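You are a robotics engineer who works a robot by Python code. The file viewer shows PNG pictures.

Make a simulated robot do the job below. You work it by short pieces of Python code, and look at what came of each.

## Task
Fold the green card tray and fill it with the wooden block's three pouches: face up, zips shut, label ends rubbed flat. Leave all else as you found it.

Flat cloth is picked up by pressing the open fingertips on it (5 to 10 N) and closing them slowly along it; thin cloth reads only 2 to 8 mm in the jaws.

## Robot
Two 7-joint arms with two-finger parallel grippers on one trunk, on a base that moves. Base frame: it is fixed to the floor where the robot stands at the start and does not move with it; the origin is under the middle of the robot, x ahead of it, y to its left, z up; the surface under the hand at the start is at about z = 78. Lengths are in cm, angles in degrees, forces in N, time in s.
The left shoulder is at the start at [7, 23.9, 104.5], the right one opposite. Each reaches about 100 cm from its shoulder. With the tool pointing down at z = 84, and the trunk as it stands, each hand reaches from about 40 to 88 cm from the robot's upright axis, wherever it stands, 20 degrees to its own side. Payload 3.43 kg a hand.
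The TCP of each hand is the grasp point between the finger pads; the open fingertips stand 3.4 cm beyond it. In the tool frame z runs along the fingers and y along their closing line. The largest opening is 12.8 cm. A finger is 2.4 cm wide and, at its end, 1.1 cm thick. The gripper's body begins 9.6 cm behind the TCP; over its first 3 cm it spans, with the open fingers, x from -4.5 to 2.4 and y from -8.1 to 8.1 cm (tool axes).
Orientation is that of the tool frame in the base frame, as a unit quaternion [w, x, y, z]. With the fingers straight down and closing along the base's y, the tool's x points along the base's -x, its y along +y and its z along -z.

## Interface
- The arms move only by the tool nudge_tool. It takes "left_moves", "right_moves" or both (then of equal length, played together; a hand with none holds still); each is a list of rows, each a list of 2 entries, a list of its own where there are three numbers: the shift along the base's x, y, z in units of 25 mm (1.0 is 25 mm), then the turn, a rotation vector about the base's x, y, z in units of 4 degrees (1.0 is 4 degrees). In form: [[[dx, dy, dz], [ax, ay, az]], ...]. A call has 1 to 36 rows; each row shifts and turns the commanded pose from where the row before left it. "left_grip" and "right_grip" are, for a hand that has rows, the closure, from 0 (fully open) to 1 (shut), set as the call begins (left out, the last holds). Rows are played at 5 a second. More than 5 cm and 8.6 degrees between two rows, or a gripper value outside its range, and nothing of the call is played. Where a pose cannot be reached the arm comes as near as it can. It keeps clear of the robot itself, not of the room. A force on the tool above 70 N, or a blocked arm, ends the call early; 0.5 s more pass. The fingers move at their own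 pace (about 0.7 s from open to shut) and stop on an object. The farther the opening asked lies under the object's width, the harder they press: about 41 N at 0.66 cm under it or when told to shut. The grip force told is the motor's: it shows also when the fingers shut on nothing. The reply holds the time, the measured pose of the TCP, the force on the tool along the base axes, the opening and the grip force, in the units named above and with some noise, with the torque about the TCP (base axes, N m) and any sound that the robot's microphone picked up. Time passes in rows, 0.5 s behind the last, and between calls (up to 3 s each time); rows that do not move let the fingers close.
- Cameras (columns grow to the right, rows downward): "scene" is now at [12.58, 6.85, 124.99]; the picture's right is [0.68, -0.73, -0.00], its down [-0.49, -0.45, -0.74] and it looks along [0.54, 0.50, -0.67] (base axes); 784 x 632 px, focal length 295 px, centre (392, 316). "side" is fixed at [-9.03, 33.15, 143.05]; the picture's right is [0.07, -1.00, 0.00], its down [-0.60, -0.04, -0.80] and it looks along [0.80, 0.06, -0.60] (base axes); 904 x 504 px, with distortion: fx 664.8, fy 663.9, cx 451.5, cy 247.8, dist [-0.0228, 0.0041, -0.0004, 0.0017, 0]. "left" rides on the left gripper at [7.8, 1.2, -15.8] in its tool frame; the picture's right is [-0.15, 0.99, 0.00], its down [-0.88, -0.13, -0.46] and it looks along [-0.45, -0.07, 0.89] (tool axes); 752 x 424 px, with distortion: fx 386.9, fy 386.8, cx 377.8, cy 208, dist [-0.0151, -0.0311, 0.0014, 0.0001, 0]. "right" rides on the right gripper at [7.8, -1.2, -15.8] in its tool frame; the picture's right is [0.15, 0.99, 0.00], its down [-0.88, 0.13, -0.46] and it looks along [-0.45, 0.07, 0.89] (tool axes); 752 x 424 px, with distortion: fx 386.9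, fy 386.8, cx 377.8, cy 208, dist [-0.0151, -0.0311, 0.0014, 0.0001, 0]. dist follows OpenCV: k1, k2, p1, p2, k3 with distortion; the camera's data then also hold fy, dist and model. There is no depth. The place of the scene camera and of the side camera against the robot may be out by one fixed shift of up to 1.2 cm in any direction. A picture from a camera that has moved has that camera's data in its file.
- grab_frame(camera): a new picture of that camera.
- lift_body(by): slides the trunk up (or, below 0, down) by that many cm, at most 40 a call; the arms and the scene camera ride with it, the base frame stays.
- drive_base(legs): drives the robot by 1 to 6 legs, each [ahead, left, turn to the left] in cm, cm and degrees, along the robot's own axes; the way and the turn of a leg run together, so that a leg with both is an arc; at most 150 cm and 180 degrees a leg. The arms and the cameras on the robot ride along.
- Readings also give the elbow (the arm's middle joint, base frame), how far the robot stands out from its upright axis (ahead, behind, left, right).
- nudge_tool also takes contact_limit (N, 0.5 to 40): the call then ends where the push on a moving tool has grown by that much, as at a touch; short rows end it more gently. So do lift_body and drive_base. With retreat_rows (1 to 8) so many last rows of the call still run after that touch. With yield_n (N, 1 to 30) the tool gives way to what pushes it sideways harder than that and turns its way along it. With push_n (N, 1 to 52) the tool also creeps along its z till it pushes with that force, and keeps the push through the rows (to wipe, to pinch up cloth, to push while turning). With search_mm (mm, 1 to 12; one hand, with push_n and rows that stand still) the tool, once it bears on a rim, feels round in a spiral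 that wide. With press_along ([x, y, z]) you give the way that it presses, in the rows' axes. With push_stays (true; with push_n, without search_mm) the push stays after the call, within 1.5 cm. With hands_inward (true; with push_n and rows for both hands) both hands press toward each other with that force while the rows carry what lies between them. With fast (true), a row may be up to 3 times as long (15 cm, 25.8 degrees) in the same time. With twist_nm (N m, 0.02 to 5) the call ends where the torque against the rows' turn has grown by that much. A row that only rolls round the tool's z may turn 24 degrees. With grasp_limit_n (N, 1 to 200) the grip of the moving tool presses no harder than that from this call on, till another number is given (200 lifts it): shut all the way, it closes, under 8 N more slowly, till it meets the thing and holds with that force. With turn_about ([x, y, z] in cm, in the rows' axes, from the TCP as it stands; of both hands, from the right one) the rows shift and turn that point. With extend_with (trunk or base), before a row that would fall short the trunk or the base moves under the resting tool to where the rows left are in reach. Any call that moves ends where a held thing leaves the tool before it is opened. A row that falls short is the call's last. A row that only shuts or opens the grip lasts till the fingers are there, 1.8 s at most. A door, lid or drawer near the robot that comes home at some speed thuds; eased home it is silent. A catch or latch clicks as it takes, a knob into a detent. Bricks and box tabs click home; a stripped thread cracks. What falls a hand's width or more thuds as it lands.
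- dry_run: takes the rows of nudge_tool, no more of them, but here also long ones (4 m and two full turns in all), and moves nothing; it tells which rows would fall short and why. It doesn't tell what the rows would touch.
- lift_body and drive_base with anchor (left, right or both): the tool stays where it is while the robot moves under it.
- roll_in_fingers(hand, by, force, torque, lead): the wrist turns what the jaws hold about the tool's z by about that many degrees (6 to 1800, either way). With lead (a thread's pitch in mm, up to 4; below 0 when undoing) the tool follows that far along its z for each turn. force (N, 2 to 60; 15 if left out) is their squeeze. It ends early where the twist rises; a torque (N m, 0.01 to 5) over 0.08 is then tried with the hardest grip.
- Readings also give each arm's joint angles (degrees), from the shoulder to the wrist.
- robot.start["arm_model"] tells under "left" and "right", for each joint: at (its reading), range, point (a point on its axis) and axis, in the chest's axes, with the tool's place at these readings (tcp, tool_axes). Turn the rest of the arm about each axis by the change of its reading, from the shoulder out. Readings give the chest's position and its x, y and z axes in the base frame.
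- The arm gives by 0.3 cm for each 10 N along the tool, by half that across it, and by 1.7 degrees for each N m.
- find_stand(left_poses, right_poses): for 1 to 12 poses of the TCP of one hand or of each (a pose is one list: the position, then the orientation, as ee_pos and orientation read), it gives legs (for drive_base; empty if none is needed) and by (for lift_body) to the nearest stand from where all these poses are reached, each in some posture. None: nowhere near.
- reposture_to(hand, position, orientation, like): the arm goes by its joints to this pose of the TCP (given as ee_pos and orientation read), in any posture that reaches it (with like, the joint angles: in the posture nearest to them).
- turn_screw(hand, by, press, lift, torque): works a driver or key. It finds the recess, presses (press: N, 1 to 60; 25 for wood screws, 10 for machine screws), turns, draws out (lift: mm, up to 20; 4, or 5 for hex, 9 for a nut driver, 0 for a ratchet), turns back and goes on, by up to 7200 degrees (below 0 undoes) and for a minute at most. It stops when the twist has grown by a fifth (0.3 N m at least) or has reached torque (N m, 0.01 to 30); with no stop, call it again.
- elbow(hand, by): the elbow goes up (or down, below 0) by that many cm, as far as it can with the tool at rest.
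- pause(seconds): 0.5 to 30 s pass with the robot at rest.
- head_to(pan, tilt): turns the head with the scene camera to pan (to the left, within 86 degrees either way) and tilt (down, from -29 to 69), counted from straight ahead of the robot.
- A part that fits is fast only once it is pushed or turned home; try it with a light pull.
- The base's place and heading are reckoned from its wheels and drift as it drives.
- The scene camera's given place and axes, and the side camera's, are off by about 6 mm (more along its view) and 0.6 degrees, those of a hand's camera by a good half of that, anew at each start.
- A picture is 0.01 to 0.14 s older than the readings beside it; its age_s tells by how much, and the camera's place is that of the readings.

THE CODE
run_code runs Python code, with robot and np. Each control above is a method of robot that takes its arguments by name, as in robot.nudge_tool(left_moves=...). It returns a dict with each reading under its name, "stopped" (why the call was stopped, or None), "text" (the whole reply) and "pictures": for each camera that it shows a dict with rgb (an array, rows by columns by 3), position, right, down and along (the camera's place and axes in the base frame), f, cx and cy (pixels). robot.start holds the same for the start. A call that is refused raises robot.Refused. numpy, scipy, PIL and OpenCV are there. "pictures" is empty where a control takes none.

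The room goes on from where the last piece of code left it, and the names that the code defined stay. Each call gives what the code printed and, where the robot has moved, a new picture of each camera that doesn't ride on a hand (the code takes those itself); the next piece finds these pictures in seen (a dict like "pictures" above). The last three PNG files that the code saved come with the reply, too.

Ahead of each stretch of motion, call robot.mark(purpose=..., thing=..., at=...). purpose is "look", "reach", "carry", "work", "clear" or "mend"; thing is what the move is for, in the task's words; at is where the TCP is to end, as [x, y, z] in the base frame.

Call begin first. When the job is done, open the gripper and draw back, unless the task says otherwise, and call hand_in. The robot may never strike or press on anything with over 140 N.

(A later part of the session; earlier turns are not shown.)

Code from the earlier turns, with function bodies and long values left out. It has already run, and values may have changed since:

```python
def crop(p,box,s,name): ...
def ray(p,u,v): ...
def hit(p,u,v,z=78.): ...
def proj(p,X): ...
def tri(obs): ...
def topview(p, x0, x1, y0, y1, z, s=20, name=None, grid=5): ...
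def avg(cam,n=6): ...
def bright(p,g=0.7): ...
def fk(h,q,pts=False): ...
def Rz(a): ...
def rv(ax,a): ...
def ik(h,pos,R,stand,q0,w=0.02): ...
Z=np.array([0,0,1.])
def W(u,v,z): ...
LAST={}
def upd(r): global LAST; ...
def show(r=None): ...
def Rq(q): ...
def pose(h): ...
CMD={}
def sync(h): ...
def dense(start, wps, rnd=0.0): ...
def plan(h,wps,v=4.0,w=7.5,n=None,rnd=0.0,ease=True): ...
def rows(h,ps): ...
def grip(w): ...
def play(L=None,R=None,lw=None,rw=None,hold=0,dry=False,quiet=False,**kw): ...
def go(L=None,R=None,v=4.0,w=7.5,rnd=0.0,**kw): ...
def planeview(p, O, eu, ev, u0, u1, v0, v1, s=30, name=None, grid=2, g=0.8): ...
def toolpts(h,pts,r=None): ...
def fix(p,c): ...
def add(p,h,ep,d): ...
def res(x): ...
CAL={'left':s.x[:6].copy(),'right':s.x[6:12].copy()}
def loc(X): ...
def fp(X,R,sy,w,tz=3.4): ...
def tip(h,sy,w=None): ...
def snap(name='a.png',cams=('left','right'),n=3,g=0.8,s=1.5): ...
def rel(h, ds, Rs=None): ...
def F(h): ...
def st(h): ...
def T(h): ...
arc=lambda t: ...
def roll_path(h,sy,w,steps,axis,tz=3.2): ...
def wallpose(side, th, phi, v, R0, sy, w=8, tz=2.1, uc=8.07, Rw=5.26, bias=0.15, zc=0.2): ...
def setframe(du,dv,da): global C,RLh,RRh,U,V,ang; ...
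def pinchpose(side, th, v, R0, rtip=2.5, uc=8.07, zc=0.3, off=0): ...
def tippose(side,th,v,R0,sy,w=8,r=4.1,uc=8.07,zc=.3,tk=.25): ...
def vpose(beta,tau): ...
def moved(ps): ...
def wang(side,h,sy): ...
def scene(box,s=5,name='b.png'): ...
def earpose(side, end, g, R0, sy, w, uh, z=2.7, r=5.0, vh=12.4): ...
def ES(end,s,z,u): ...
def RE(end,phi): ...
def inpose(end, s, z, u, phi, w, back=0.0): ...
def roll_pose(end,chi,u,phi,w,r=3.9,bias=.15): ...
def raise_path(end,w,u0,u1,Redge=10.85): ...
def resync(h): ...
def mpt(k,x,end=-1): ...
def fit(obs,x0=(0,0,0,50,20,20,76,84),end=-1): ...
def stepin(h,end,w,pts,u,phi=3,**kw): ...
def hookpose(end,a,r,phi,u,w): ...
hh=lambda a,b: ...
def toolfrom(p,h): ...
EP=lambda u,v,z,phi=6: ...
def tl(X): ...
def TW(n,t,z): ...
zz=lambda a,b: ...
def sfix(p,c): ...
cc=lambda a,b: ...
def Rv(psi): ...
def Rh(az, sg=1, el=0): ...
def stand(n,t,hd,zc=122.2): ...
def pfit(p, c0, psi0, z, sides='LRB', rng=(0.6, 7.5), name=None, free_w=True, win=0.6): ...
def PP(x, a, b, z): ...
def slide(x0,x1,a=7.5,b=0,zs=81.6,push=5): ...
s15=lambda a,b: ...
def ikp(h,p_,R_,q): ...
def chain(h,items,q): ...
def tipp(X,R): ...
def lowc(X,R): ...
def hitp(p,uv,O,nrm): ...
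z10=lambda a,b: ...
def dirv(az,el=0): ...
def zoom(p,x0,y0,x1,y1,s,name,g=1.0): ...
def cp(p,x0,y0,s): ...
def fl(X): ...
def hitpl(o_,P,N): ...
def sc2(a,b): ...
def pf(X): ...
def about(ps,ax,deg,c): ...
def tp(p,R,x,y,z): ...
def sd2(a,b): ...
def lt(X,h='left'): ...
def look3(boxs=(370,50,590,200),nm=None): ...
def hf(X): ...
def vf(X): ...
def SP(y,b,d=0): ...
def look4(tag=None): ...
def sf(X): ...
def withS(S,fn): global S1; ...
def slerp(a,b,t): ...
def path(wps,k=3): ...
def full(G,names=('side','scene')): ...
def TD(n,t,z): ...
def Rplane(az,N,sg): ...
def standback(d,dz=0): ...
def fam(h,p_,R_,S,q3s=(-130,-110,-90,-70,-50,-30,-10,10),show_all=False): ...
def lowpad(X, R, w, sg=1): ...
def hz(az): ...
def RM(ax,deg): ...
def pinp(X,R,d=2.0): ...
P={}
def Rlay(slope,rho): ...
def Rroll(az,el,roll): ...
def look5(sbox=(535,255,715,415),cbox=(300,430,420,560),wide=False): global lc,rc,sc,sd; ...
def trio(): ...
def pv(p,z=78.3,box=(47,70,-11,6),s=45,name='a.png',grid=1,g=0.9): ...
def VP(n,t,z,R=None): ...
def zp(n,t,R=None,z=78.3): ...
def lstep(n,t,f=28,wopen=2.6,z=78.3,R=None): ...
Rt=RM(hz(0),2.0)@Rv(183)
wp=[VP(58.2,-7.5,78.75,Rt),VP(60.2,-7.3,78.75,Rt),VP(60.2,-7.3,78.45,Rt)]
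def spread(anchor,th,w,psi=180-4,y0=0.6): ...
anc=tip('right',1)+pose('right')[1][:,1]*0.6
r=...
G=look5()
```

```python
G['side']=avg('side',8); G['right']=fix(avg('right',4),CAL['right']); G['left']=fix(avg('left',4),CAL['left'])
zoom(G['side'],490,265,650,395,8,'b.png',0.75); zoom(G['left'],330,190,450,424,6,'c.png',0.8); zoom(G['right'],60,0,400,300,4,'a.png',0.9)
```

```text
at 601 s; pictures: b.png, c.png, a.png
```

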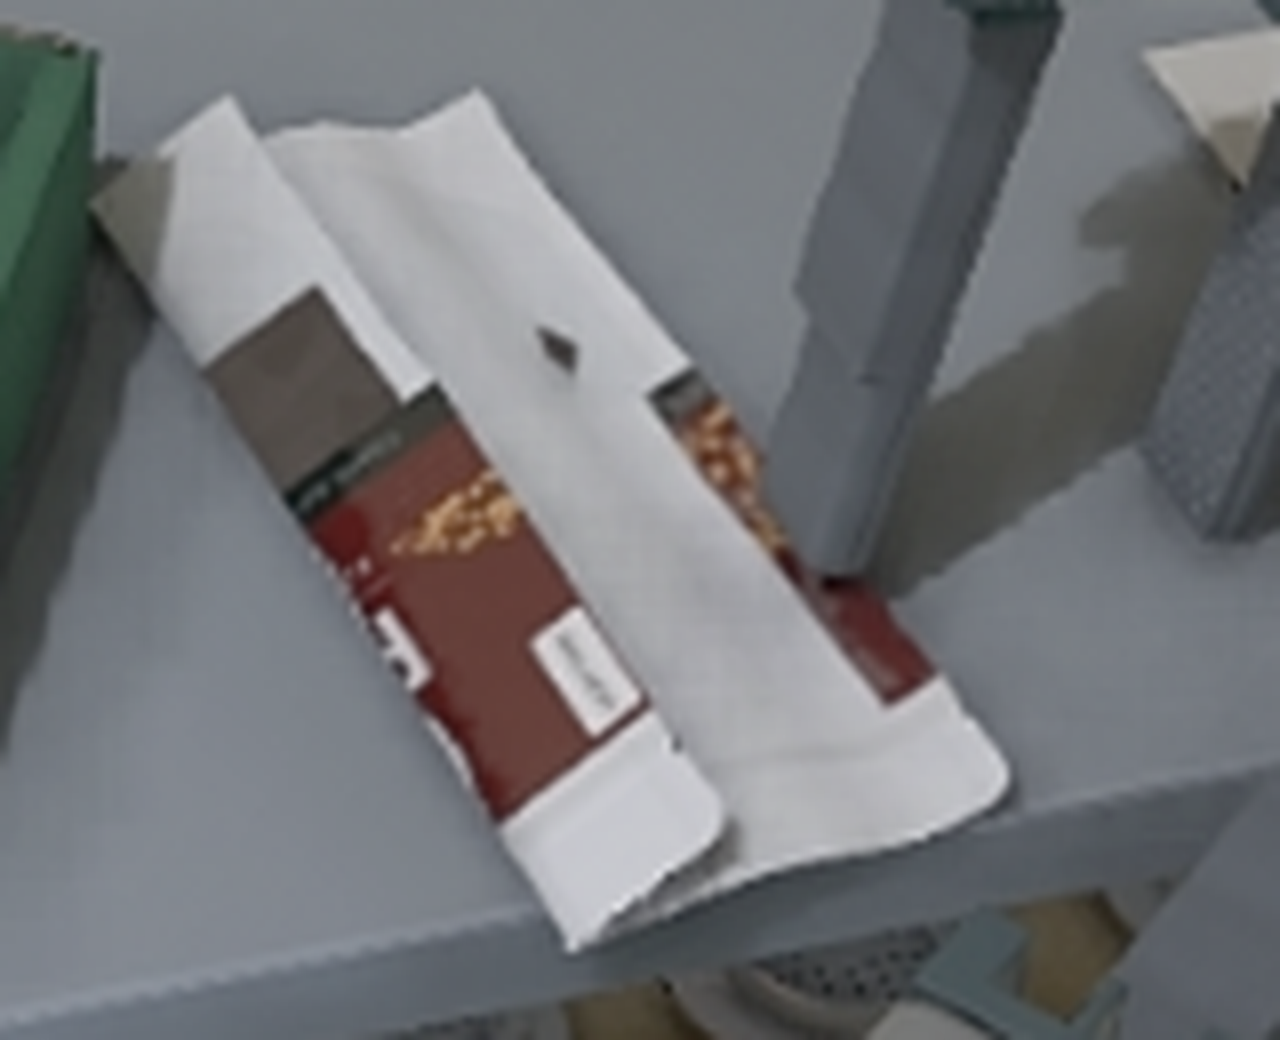

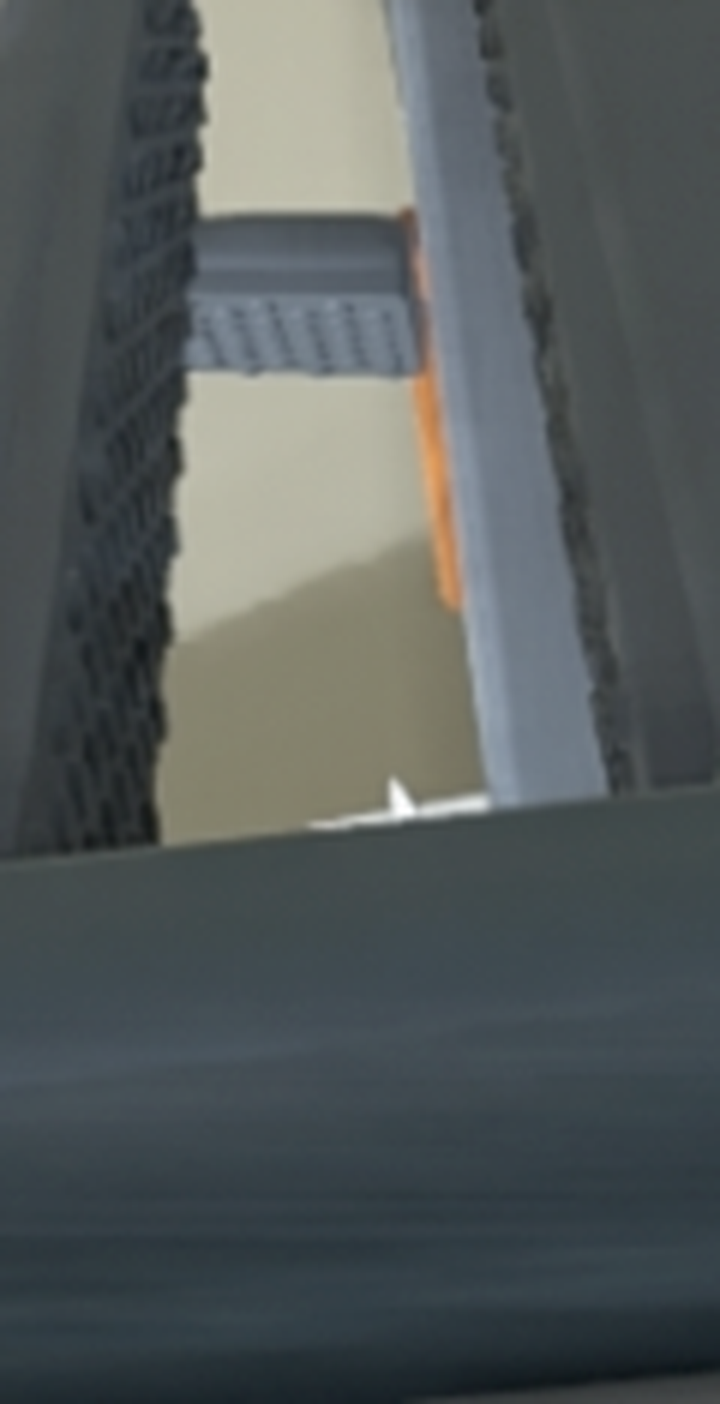

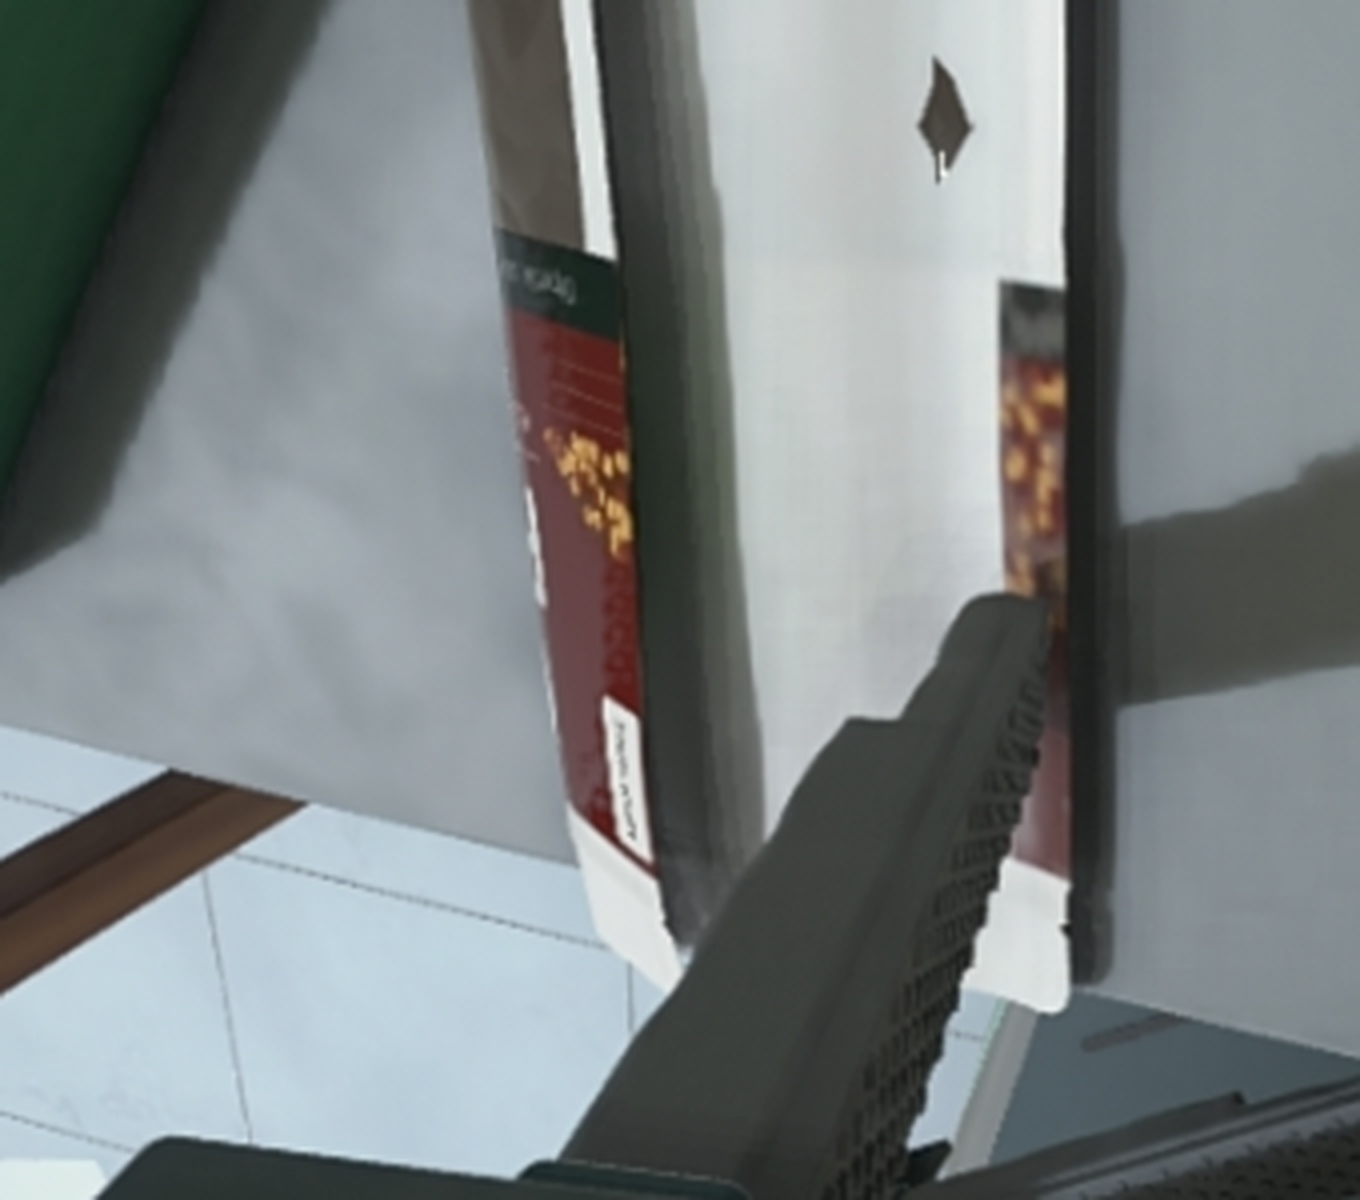

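```python
sd=cp(G['side'],490,265,8); rc=cp(G['right'],60,0,4)
pts={'A10.8':[sd2(692,368),rc(1064,287)],'A2.5':[sd2(942,675),rc(1069,876)],'E10.8':[sd2(437,382),rc(615,261)],'E2.5':[sd2(652,708),rc(658,877)],'c2_10.8':[sd2(284,495),rc(496,227)],'c2_2.5':[sd2(500,825),rc(567,801)],'A0':[sd2(1010,800),rc(1068,1010)]}
for k,o in pts.items():
    X,e=tri(o); P[k]=X; print(k,tl(X),e)
print('foot c2',tl(hit(*sd2(90,205),78.3)))
pv(G['right'],z=78.4,box=(50,68,-10,10),s=40)
```

```text
A10.8 [65.35 -0.7  79.08] [0.15, 0.15]
A2.5 [57.29 -1.69 79.12] [0.05, 0.05]
E10.8 [64.87  4.44 80.26] [0.13, 0.13]
E2.5 [56.57  3.91 80.42] [0.08, 0.08]
c2_10.8 [64.65  7.21 78.4 ] [0.12, 0.12]
c2_2.5 [56.32  6.43 78.57] [0.09, 0.09]
A0 [54.74 -1.81 78.72] [0.07, 0.07]
foot c2 [73.16  8.16 78.3 ]
at 601 s; pictures: a.png
```

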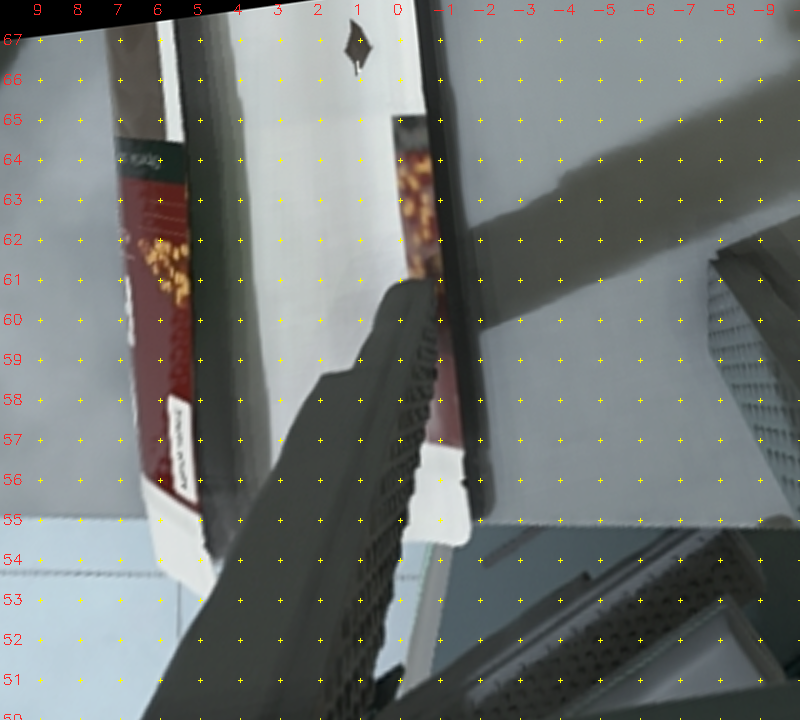

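```python
def sp(n,t,z,th,w,psi): return spread(TW(n,t,z),th,w,psi=psi,y0=0.55)
up=(CMD['right'][0]+Z*1.6,CMD['right'][1])
robot.mark(purpose='mend',thing='Flores pouch, hold its right edge',at=list(map(float,sp(62.5,-0.55,78.25,9,2.6,186)[0])))
r=go(R=[up],v=1.0,quiet=True)
r=go(R=[sp(62.5,-0.55,80.0,9,2.6,186),sp(62.5,-0.55,78.6,9,2.6,186)],v=1.2,rnd=0.8,rw=2.6,quiet=True)
r=go(R=[sp(62.5,-0.55,78.26,9,2.6,186)],v=0.12,quiet=True); print(tl(r['right_contact_force']),tl(tip('right',1)))
r=play(R=[CMD['right']]*3,push_n=3,quiet=True); print(tl(r['right_contact_force']),tl(tip('right',1)),r['stopped'])
G=look5(sbox=(490,255,670,415))
```

```text
[ 0.13 -0.25  1.4 ] [62.22  0.11 78.43]
[ 0.89 -0.18  2.7 ] [62.42 -0.03 78.16] None
at 609 s; pictures: scene, side, b.png, c.png, a.png
```

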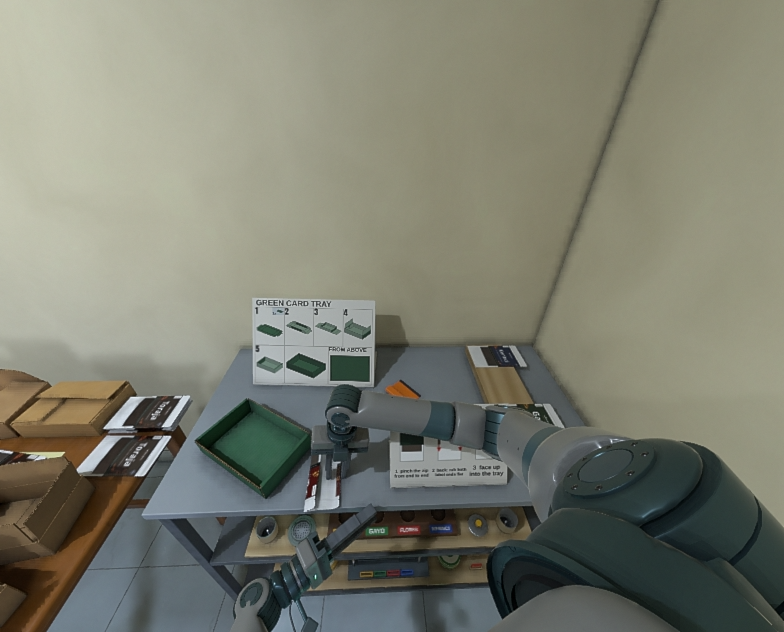

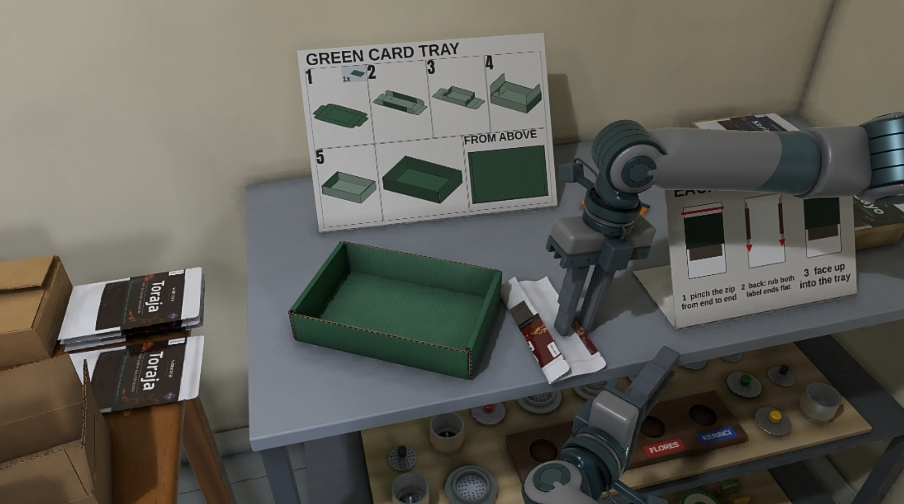

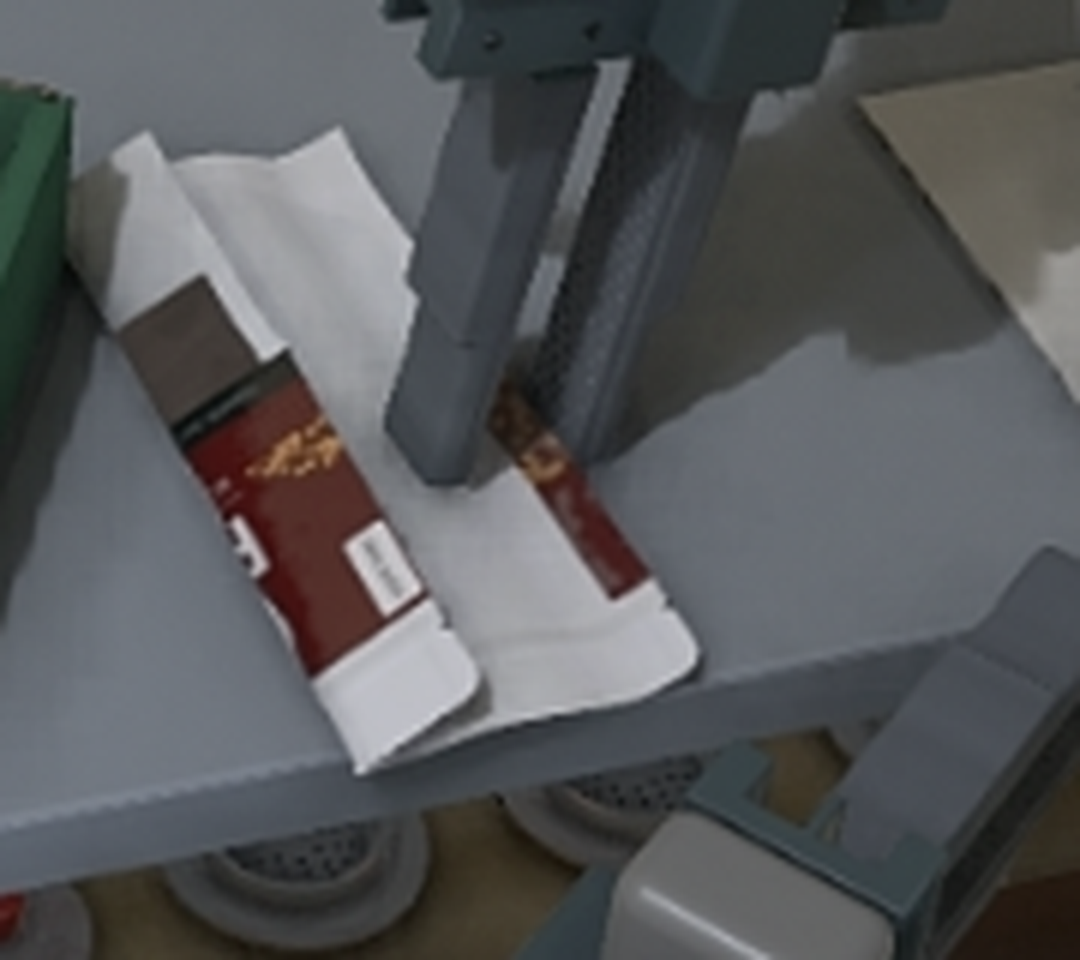

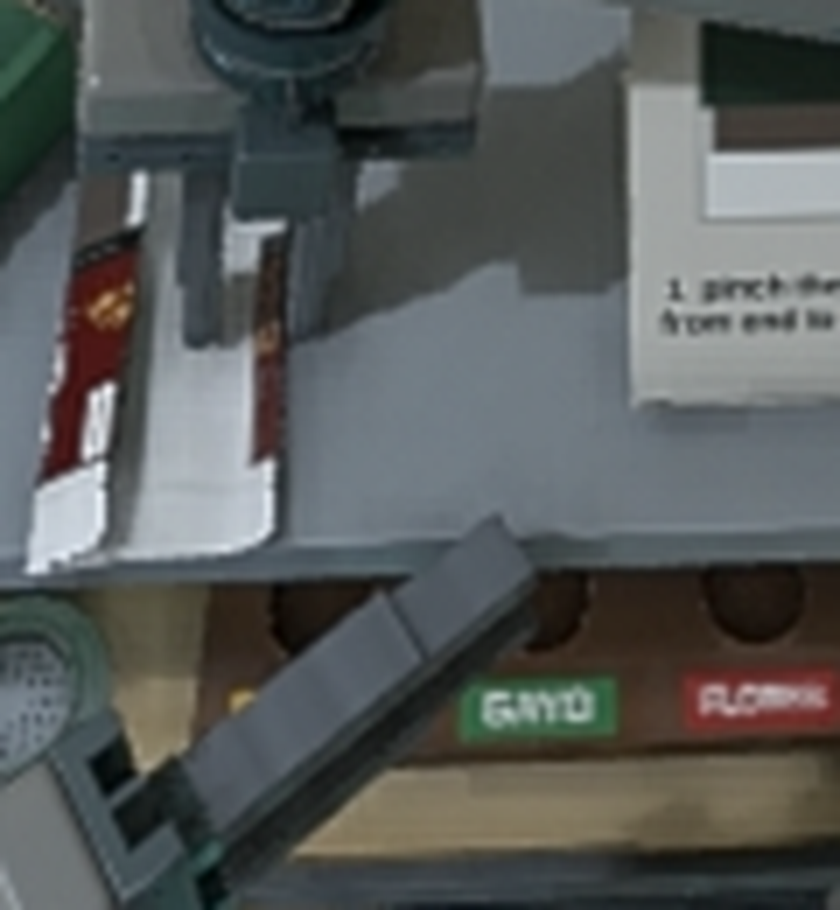

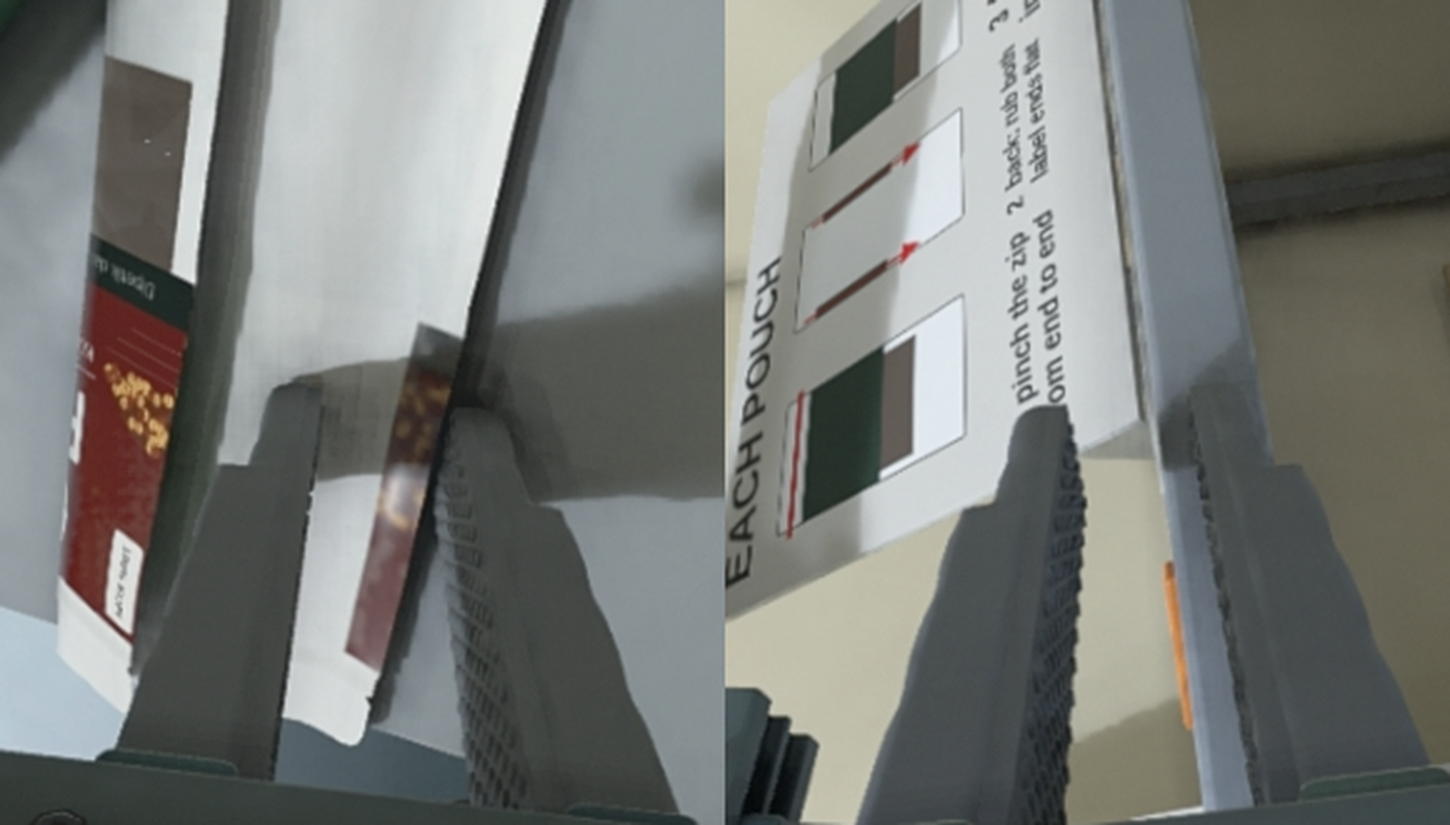

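```python
print([tl(hit(*rc(a,b),z)) for a,b,z in ((461,340,79.1),(380,668,79.1),(193,285,80.3),(135,638,80.4))])
robot.mark(purpose='mend',thing='Flores pouch, hold its right edge',at=list(map(float,sp(62.5,1.55,78.25,9,2.0,186)[0])))
r=go(R=[sp(62.4,-0.7,79.7,9,2.6,186)],v=0.8,quiet=True)
r=go(R=[sp(62.5,1.55,79.6,9,2.0,186),sp(62.5,1.55,78.7,9,2.0,186)],v=0.8,rw=2.0,quiet=True)
r=go(R=[sp(62.5,1.55,78.26,9,2.0,186)],v=0.12,quiet=True); print(tl(r['right_contact_force']),tl(tip('right',1)))
r=play(R=[CMD['right']]*2,push_n=3,quiet=True); print(tl(r['right_contact_force']),tl(tip('right',1)),r['stopped'])
G=look5(sbox=(490,255,670,415))
```

```text
[array([65.31,  0.12, 79.1 ]), array([57.37, -0.33, 79.1 ]), array([65.18,  5.2 , 80.3 ]), array([57.07,  5.1 , 80.4 ])]
[ 0.32 -0.31  1.9 ] [62.3   2.2  78.33]
[0.06 0.51 2.3 ] [62.32  2.22 78.32] None
at 615 s; pictures: scene, side, b.png, c.png, a.png
```

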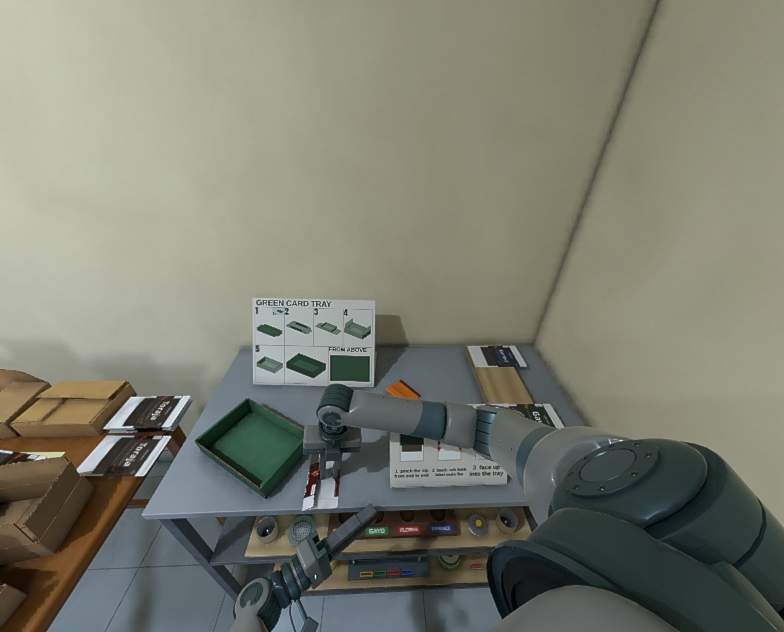

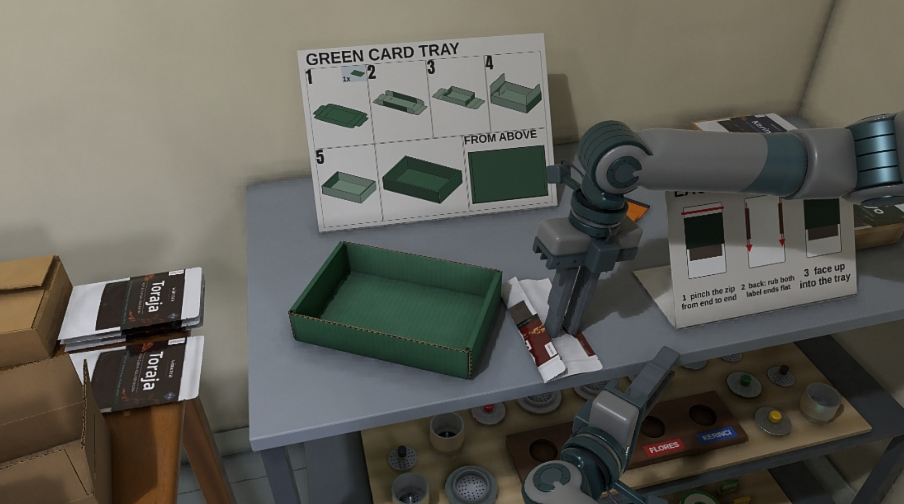

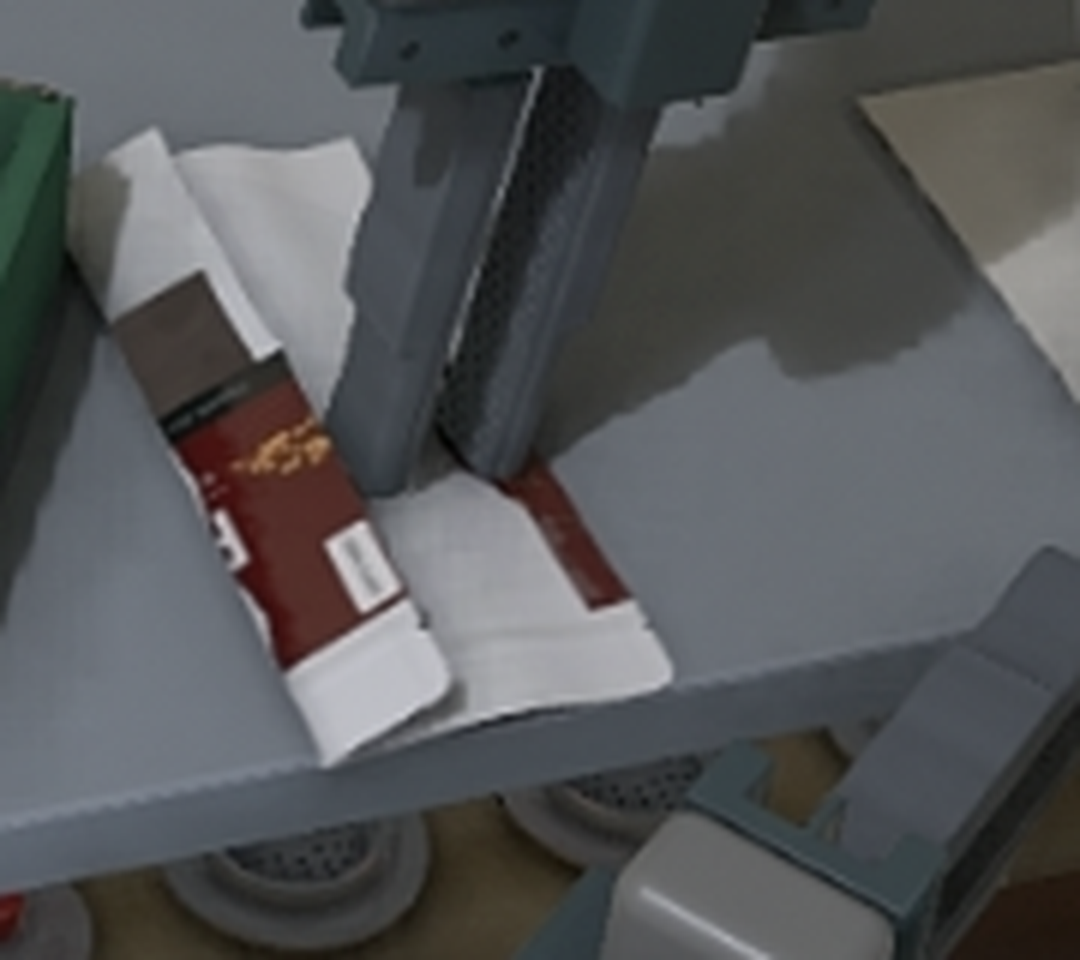

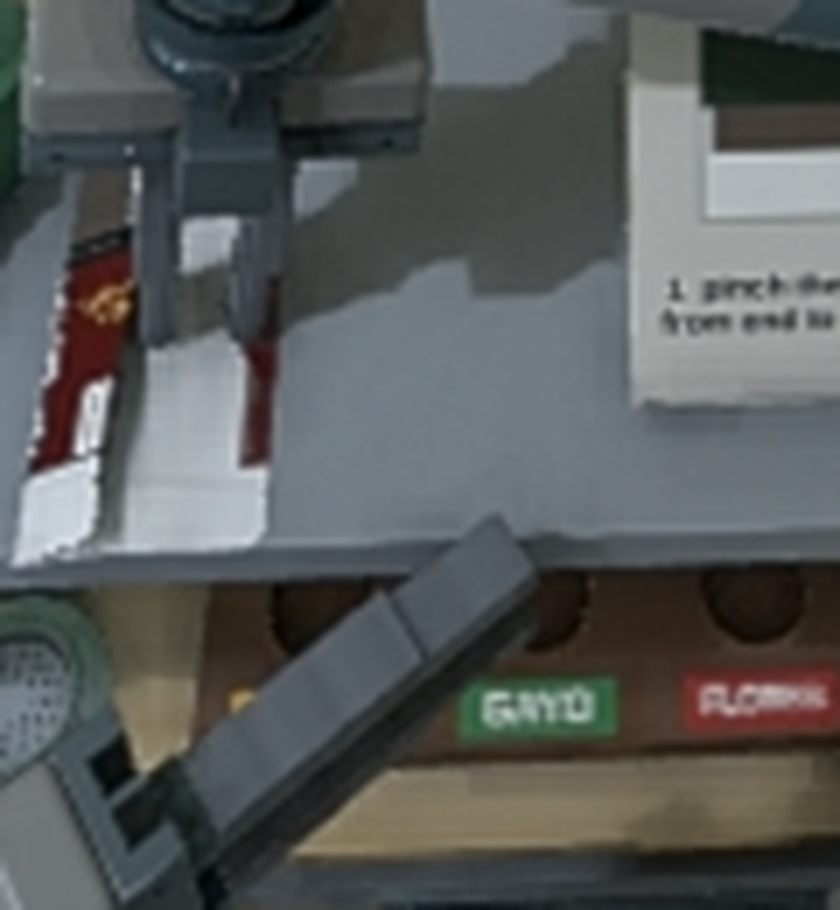

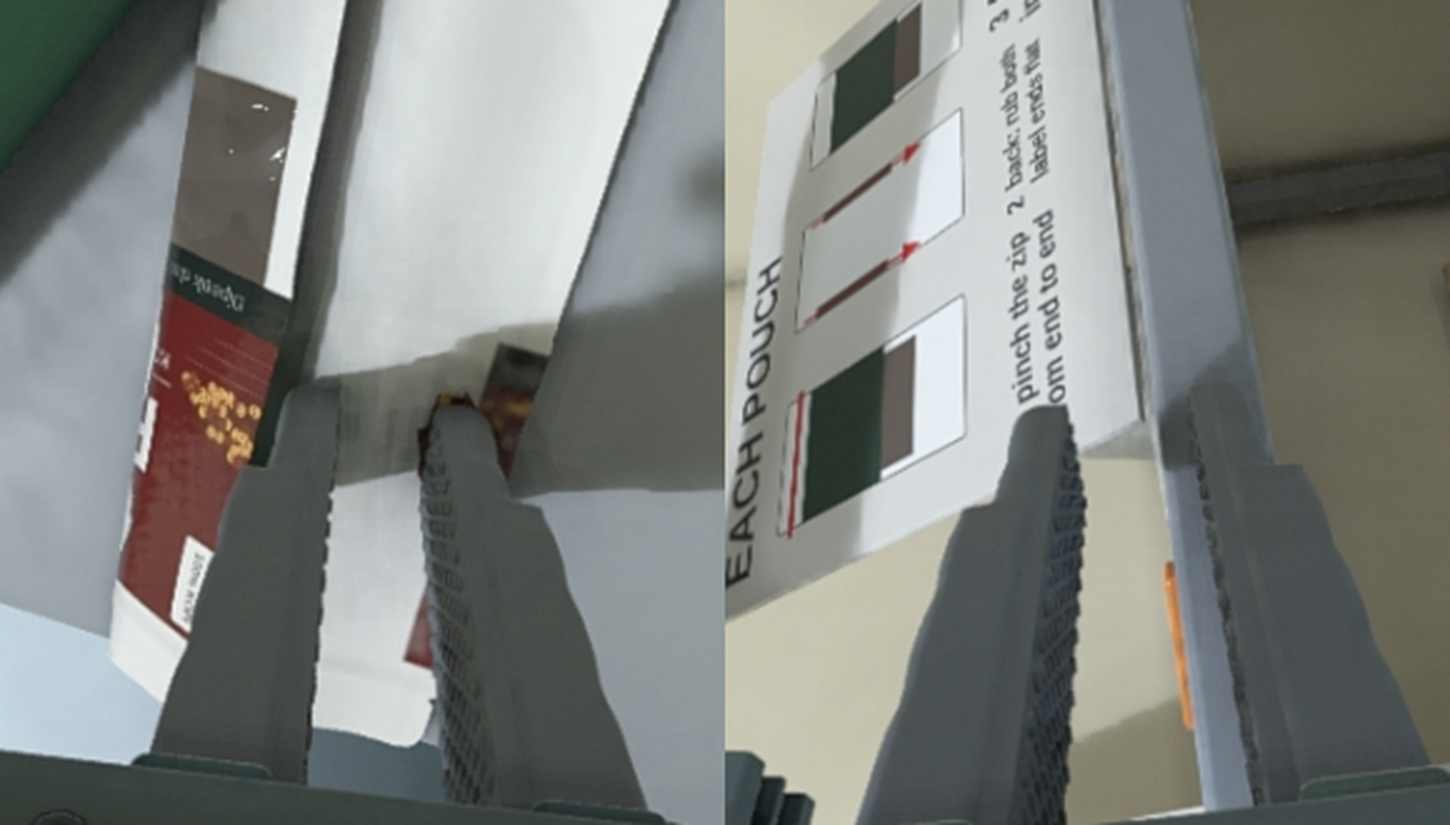

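```python
def ancz():
    p,R=pose('right'); return (p+R@np.array([0,LAST['right_gripper_width']/2+0.55,3.4]))[2]
def spstep(n,t,th,w,psi,f=3.5,k=2):
    ps=sp(n,t,ancz()-0.02,th,w,psi)
    r=play(R=plan('right',[ps],n=k),rw=w,push_n=f,quiet=True); print(r['clock'],r['right_gripper_width'],tl(r['right_contact_force']),tl(tip('right',1)),tl(tip('right',-1)),r['stopped'])
robot.mark(purpose='mend',thing='Flores pouch, spread its folded strip',at=list(map(float,sp(61.2,-2.2,78.25,9,5.0,184)[0])))
spstep(62.0,0.4,9,3.0,185); spstep(61.6,-0.9,9,4.0,184); spstep(61.2,-2.2,9,5.0,184)
G=look5(sbox=(490,255,670,415))
```

```text
616.3 3.01 [1.19 1.4  5.5 ] [61.96  1.08 78.44] [61.71  4.04 78.91] None
617.7 3.99 [-0.51  0.69  2.3 ] [61.49 -0.5  78.22] [61.25  3.43 78.82] None
618.8 4.99 [0.27 1.17 5.6 ] [61.15 -1.58 78.36] [60.79  3.33 79.15] None
at 621 s; pictures: scene, side, b.png, c.png, a.png
```

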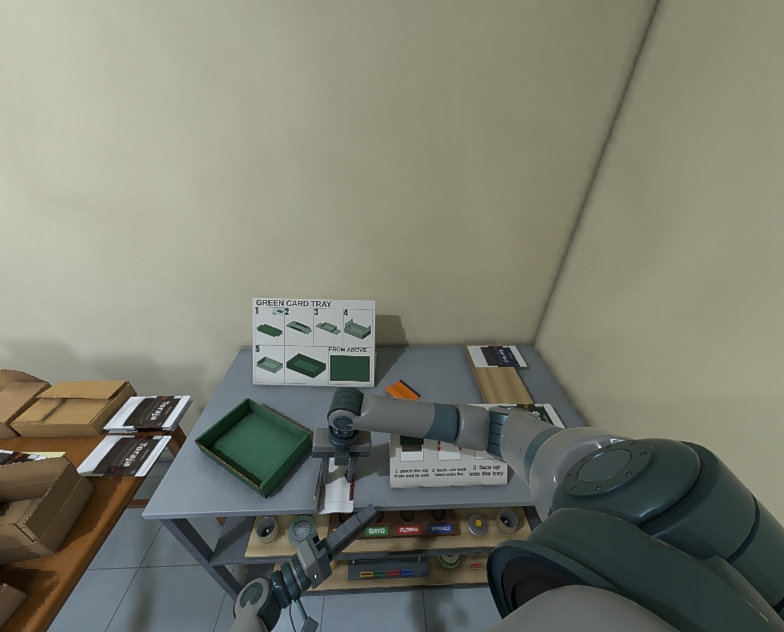

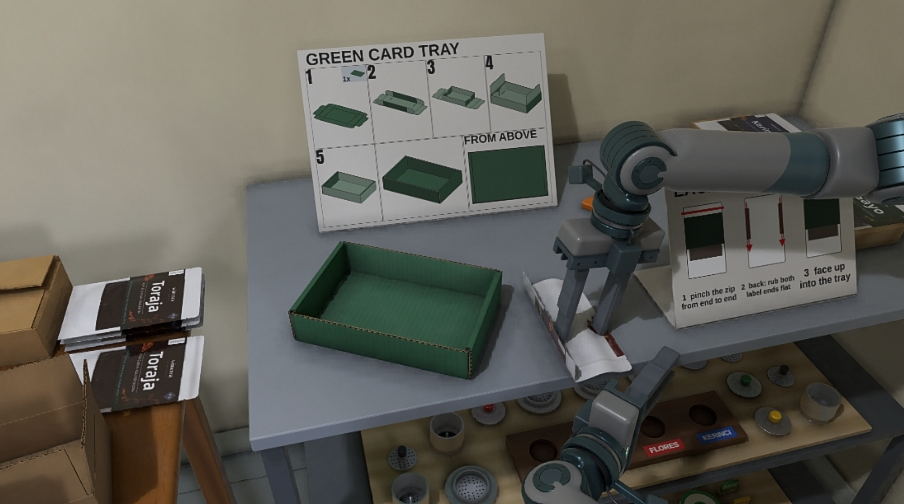

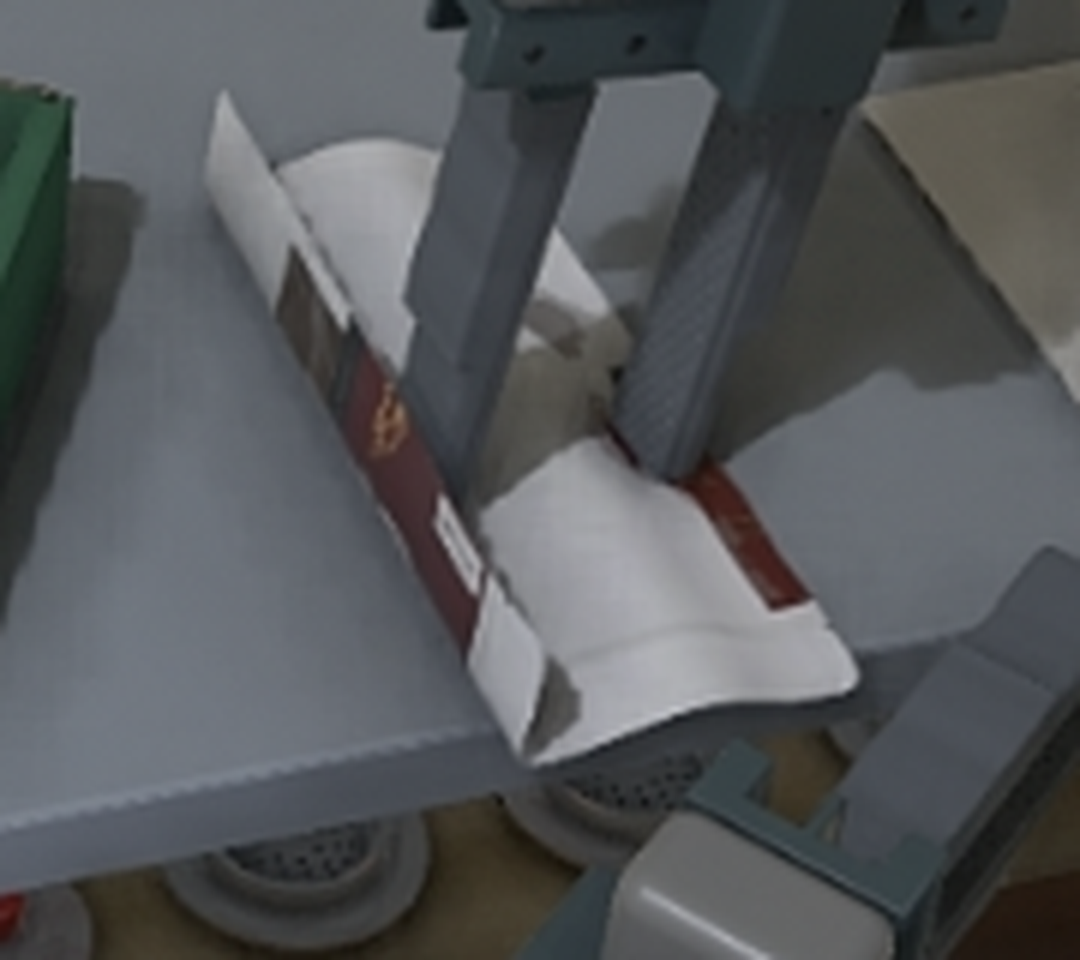

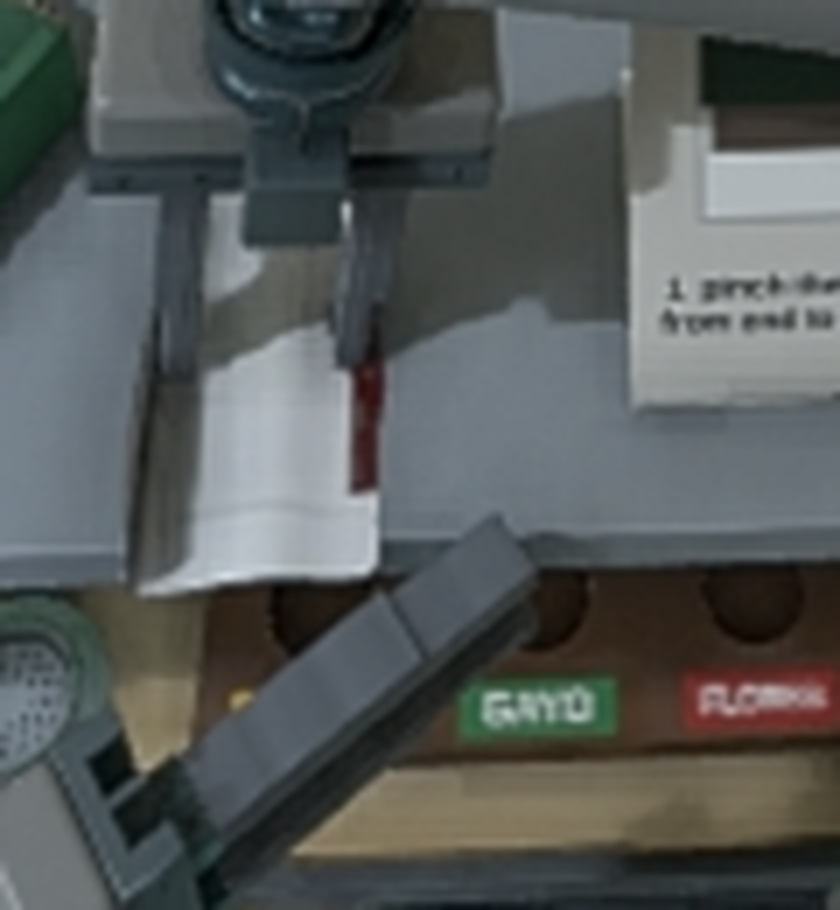

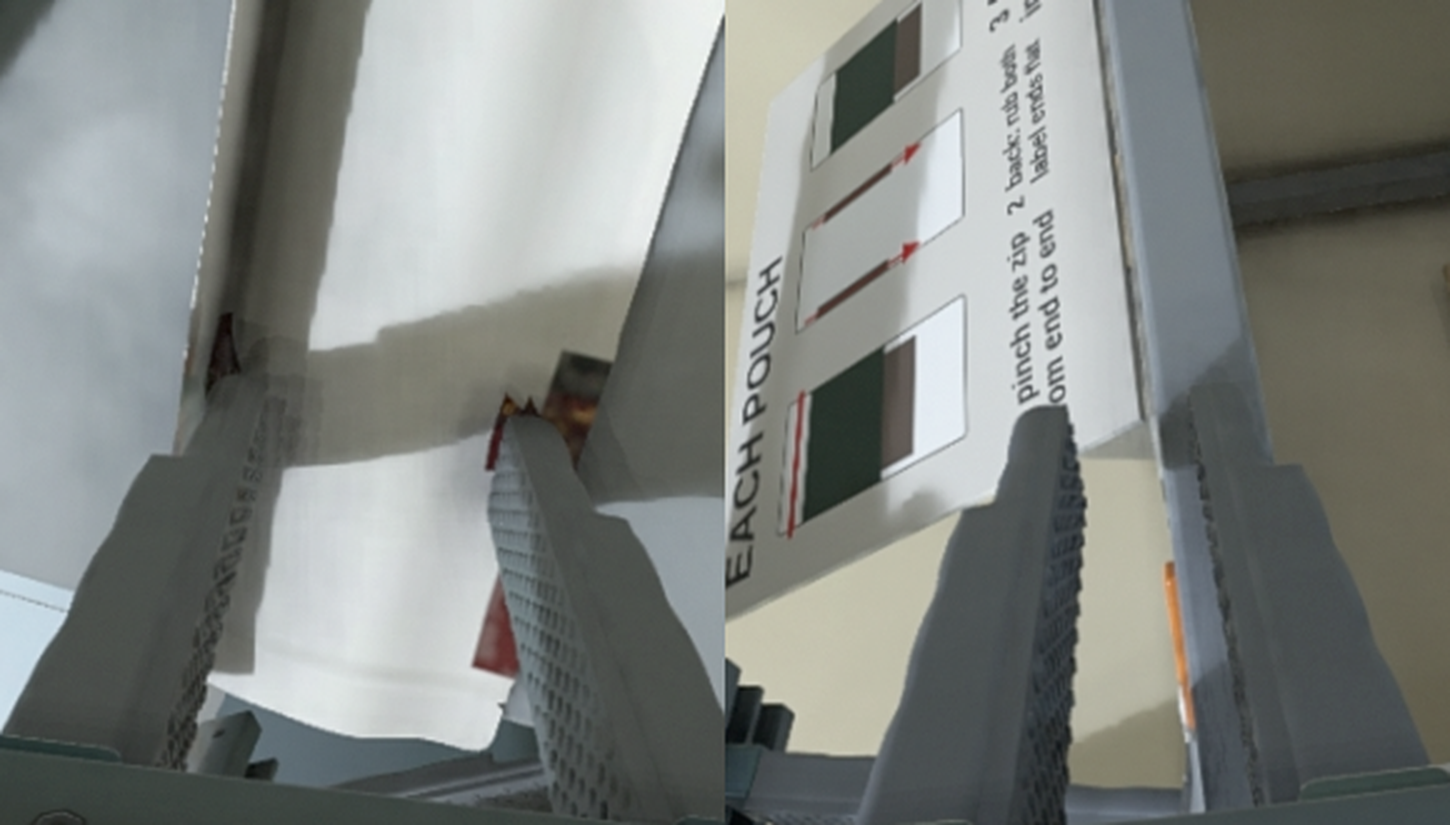

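```python
spstep(60.8,-3.3,8,6.0,183); spstep(60.4,-4.3,6,7.0,182); spstep(60.0,-5.1,3.5,7.8,181); spstep(59.8,-5.6,1.0,8.3,181)
G=look5(sbox=(510,255,690,415))
```

```text
625.7 5.99 [0.68 1.15 3.4 ] [60.83 -2.76 78.34] [60.51  3.16 79.18] None
626.8 6.97 [0.4  0.92 4.  ] [60.35 -3.71 78.25] [60.09  3.21 78.97] None
627.8 7.74 [0.74 1.34 2.2 ] [60.05 -4.66 78.19] [59.94  3.07 78.67] None
629.0 8.27 [-0.16  0.47  4.7 ] [59.77 -5.06 78.23] [59.64  3.21 78.33] None
at 631 s; pictures: scene, side, b.png, c.png, a.png
```

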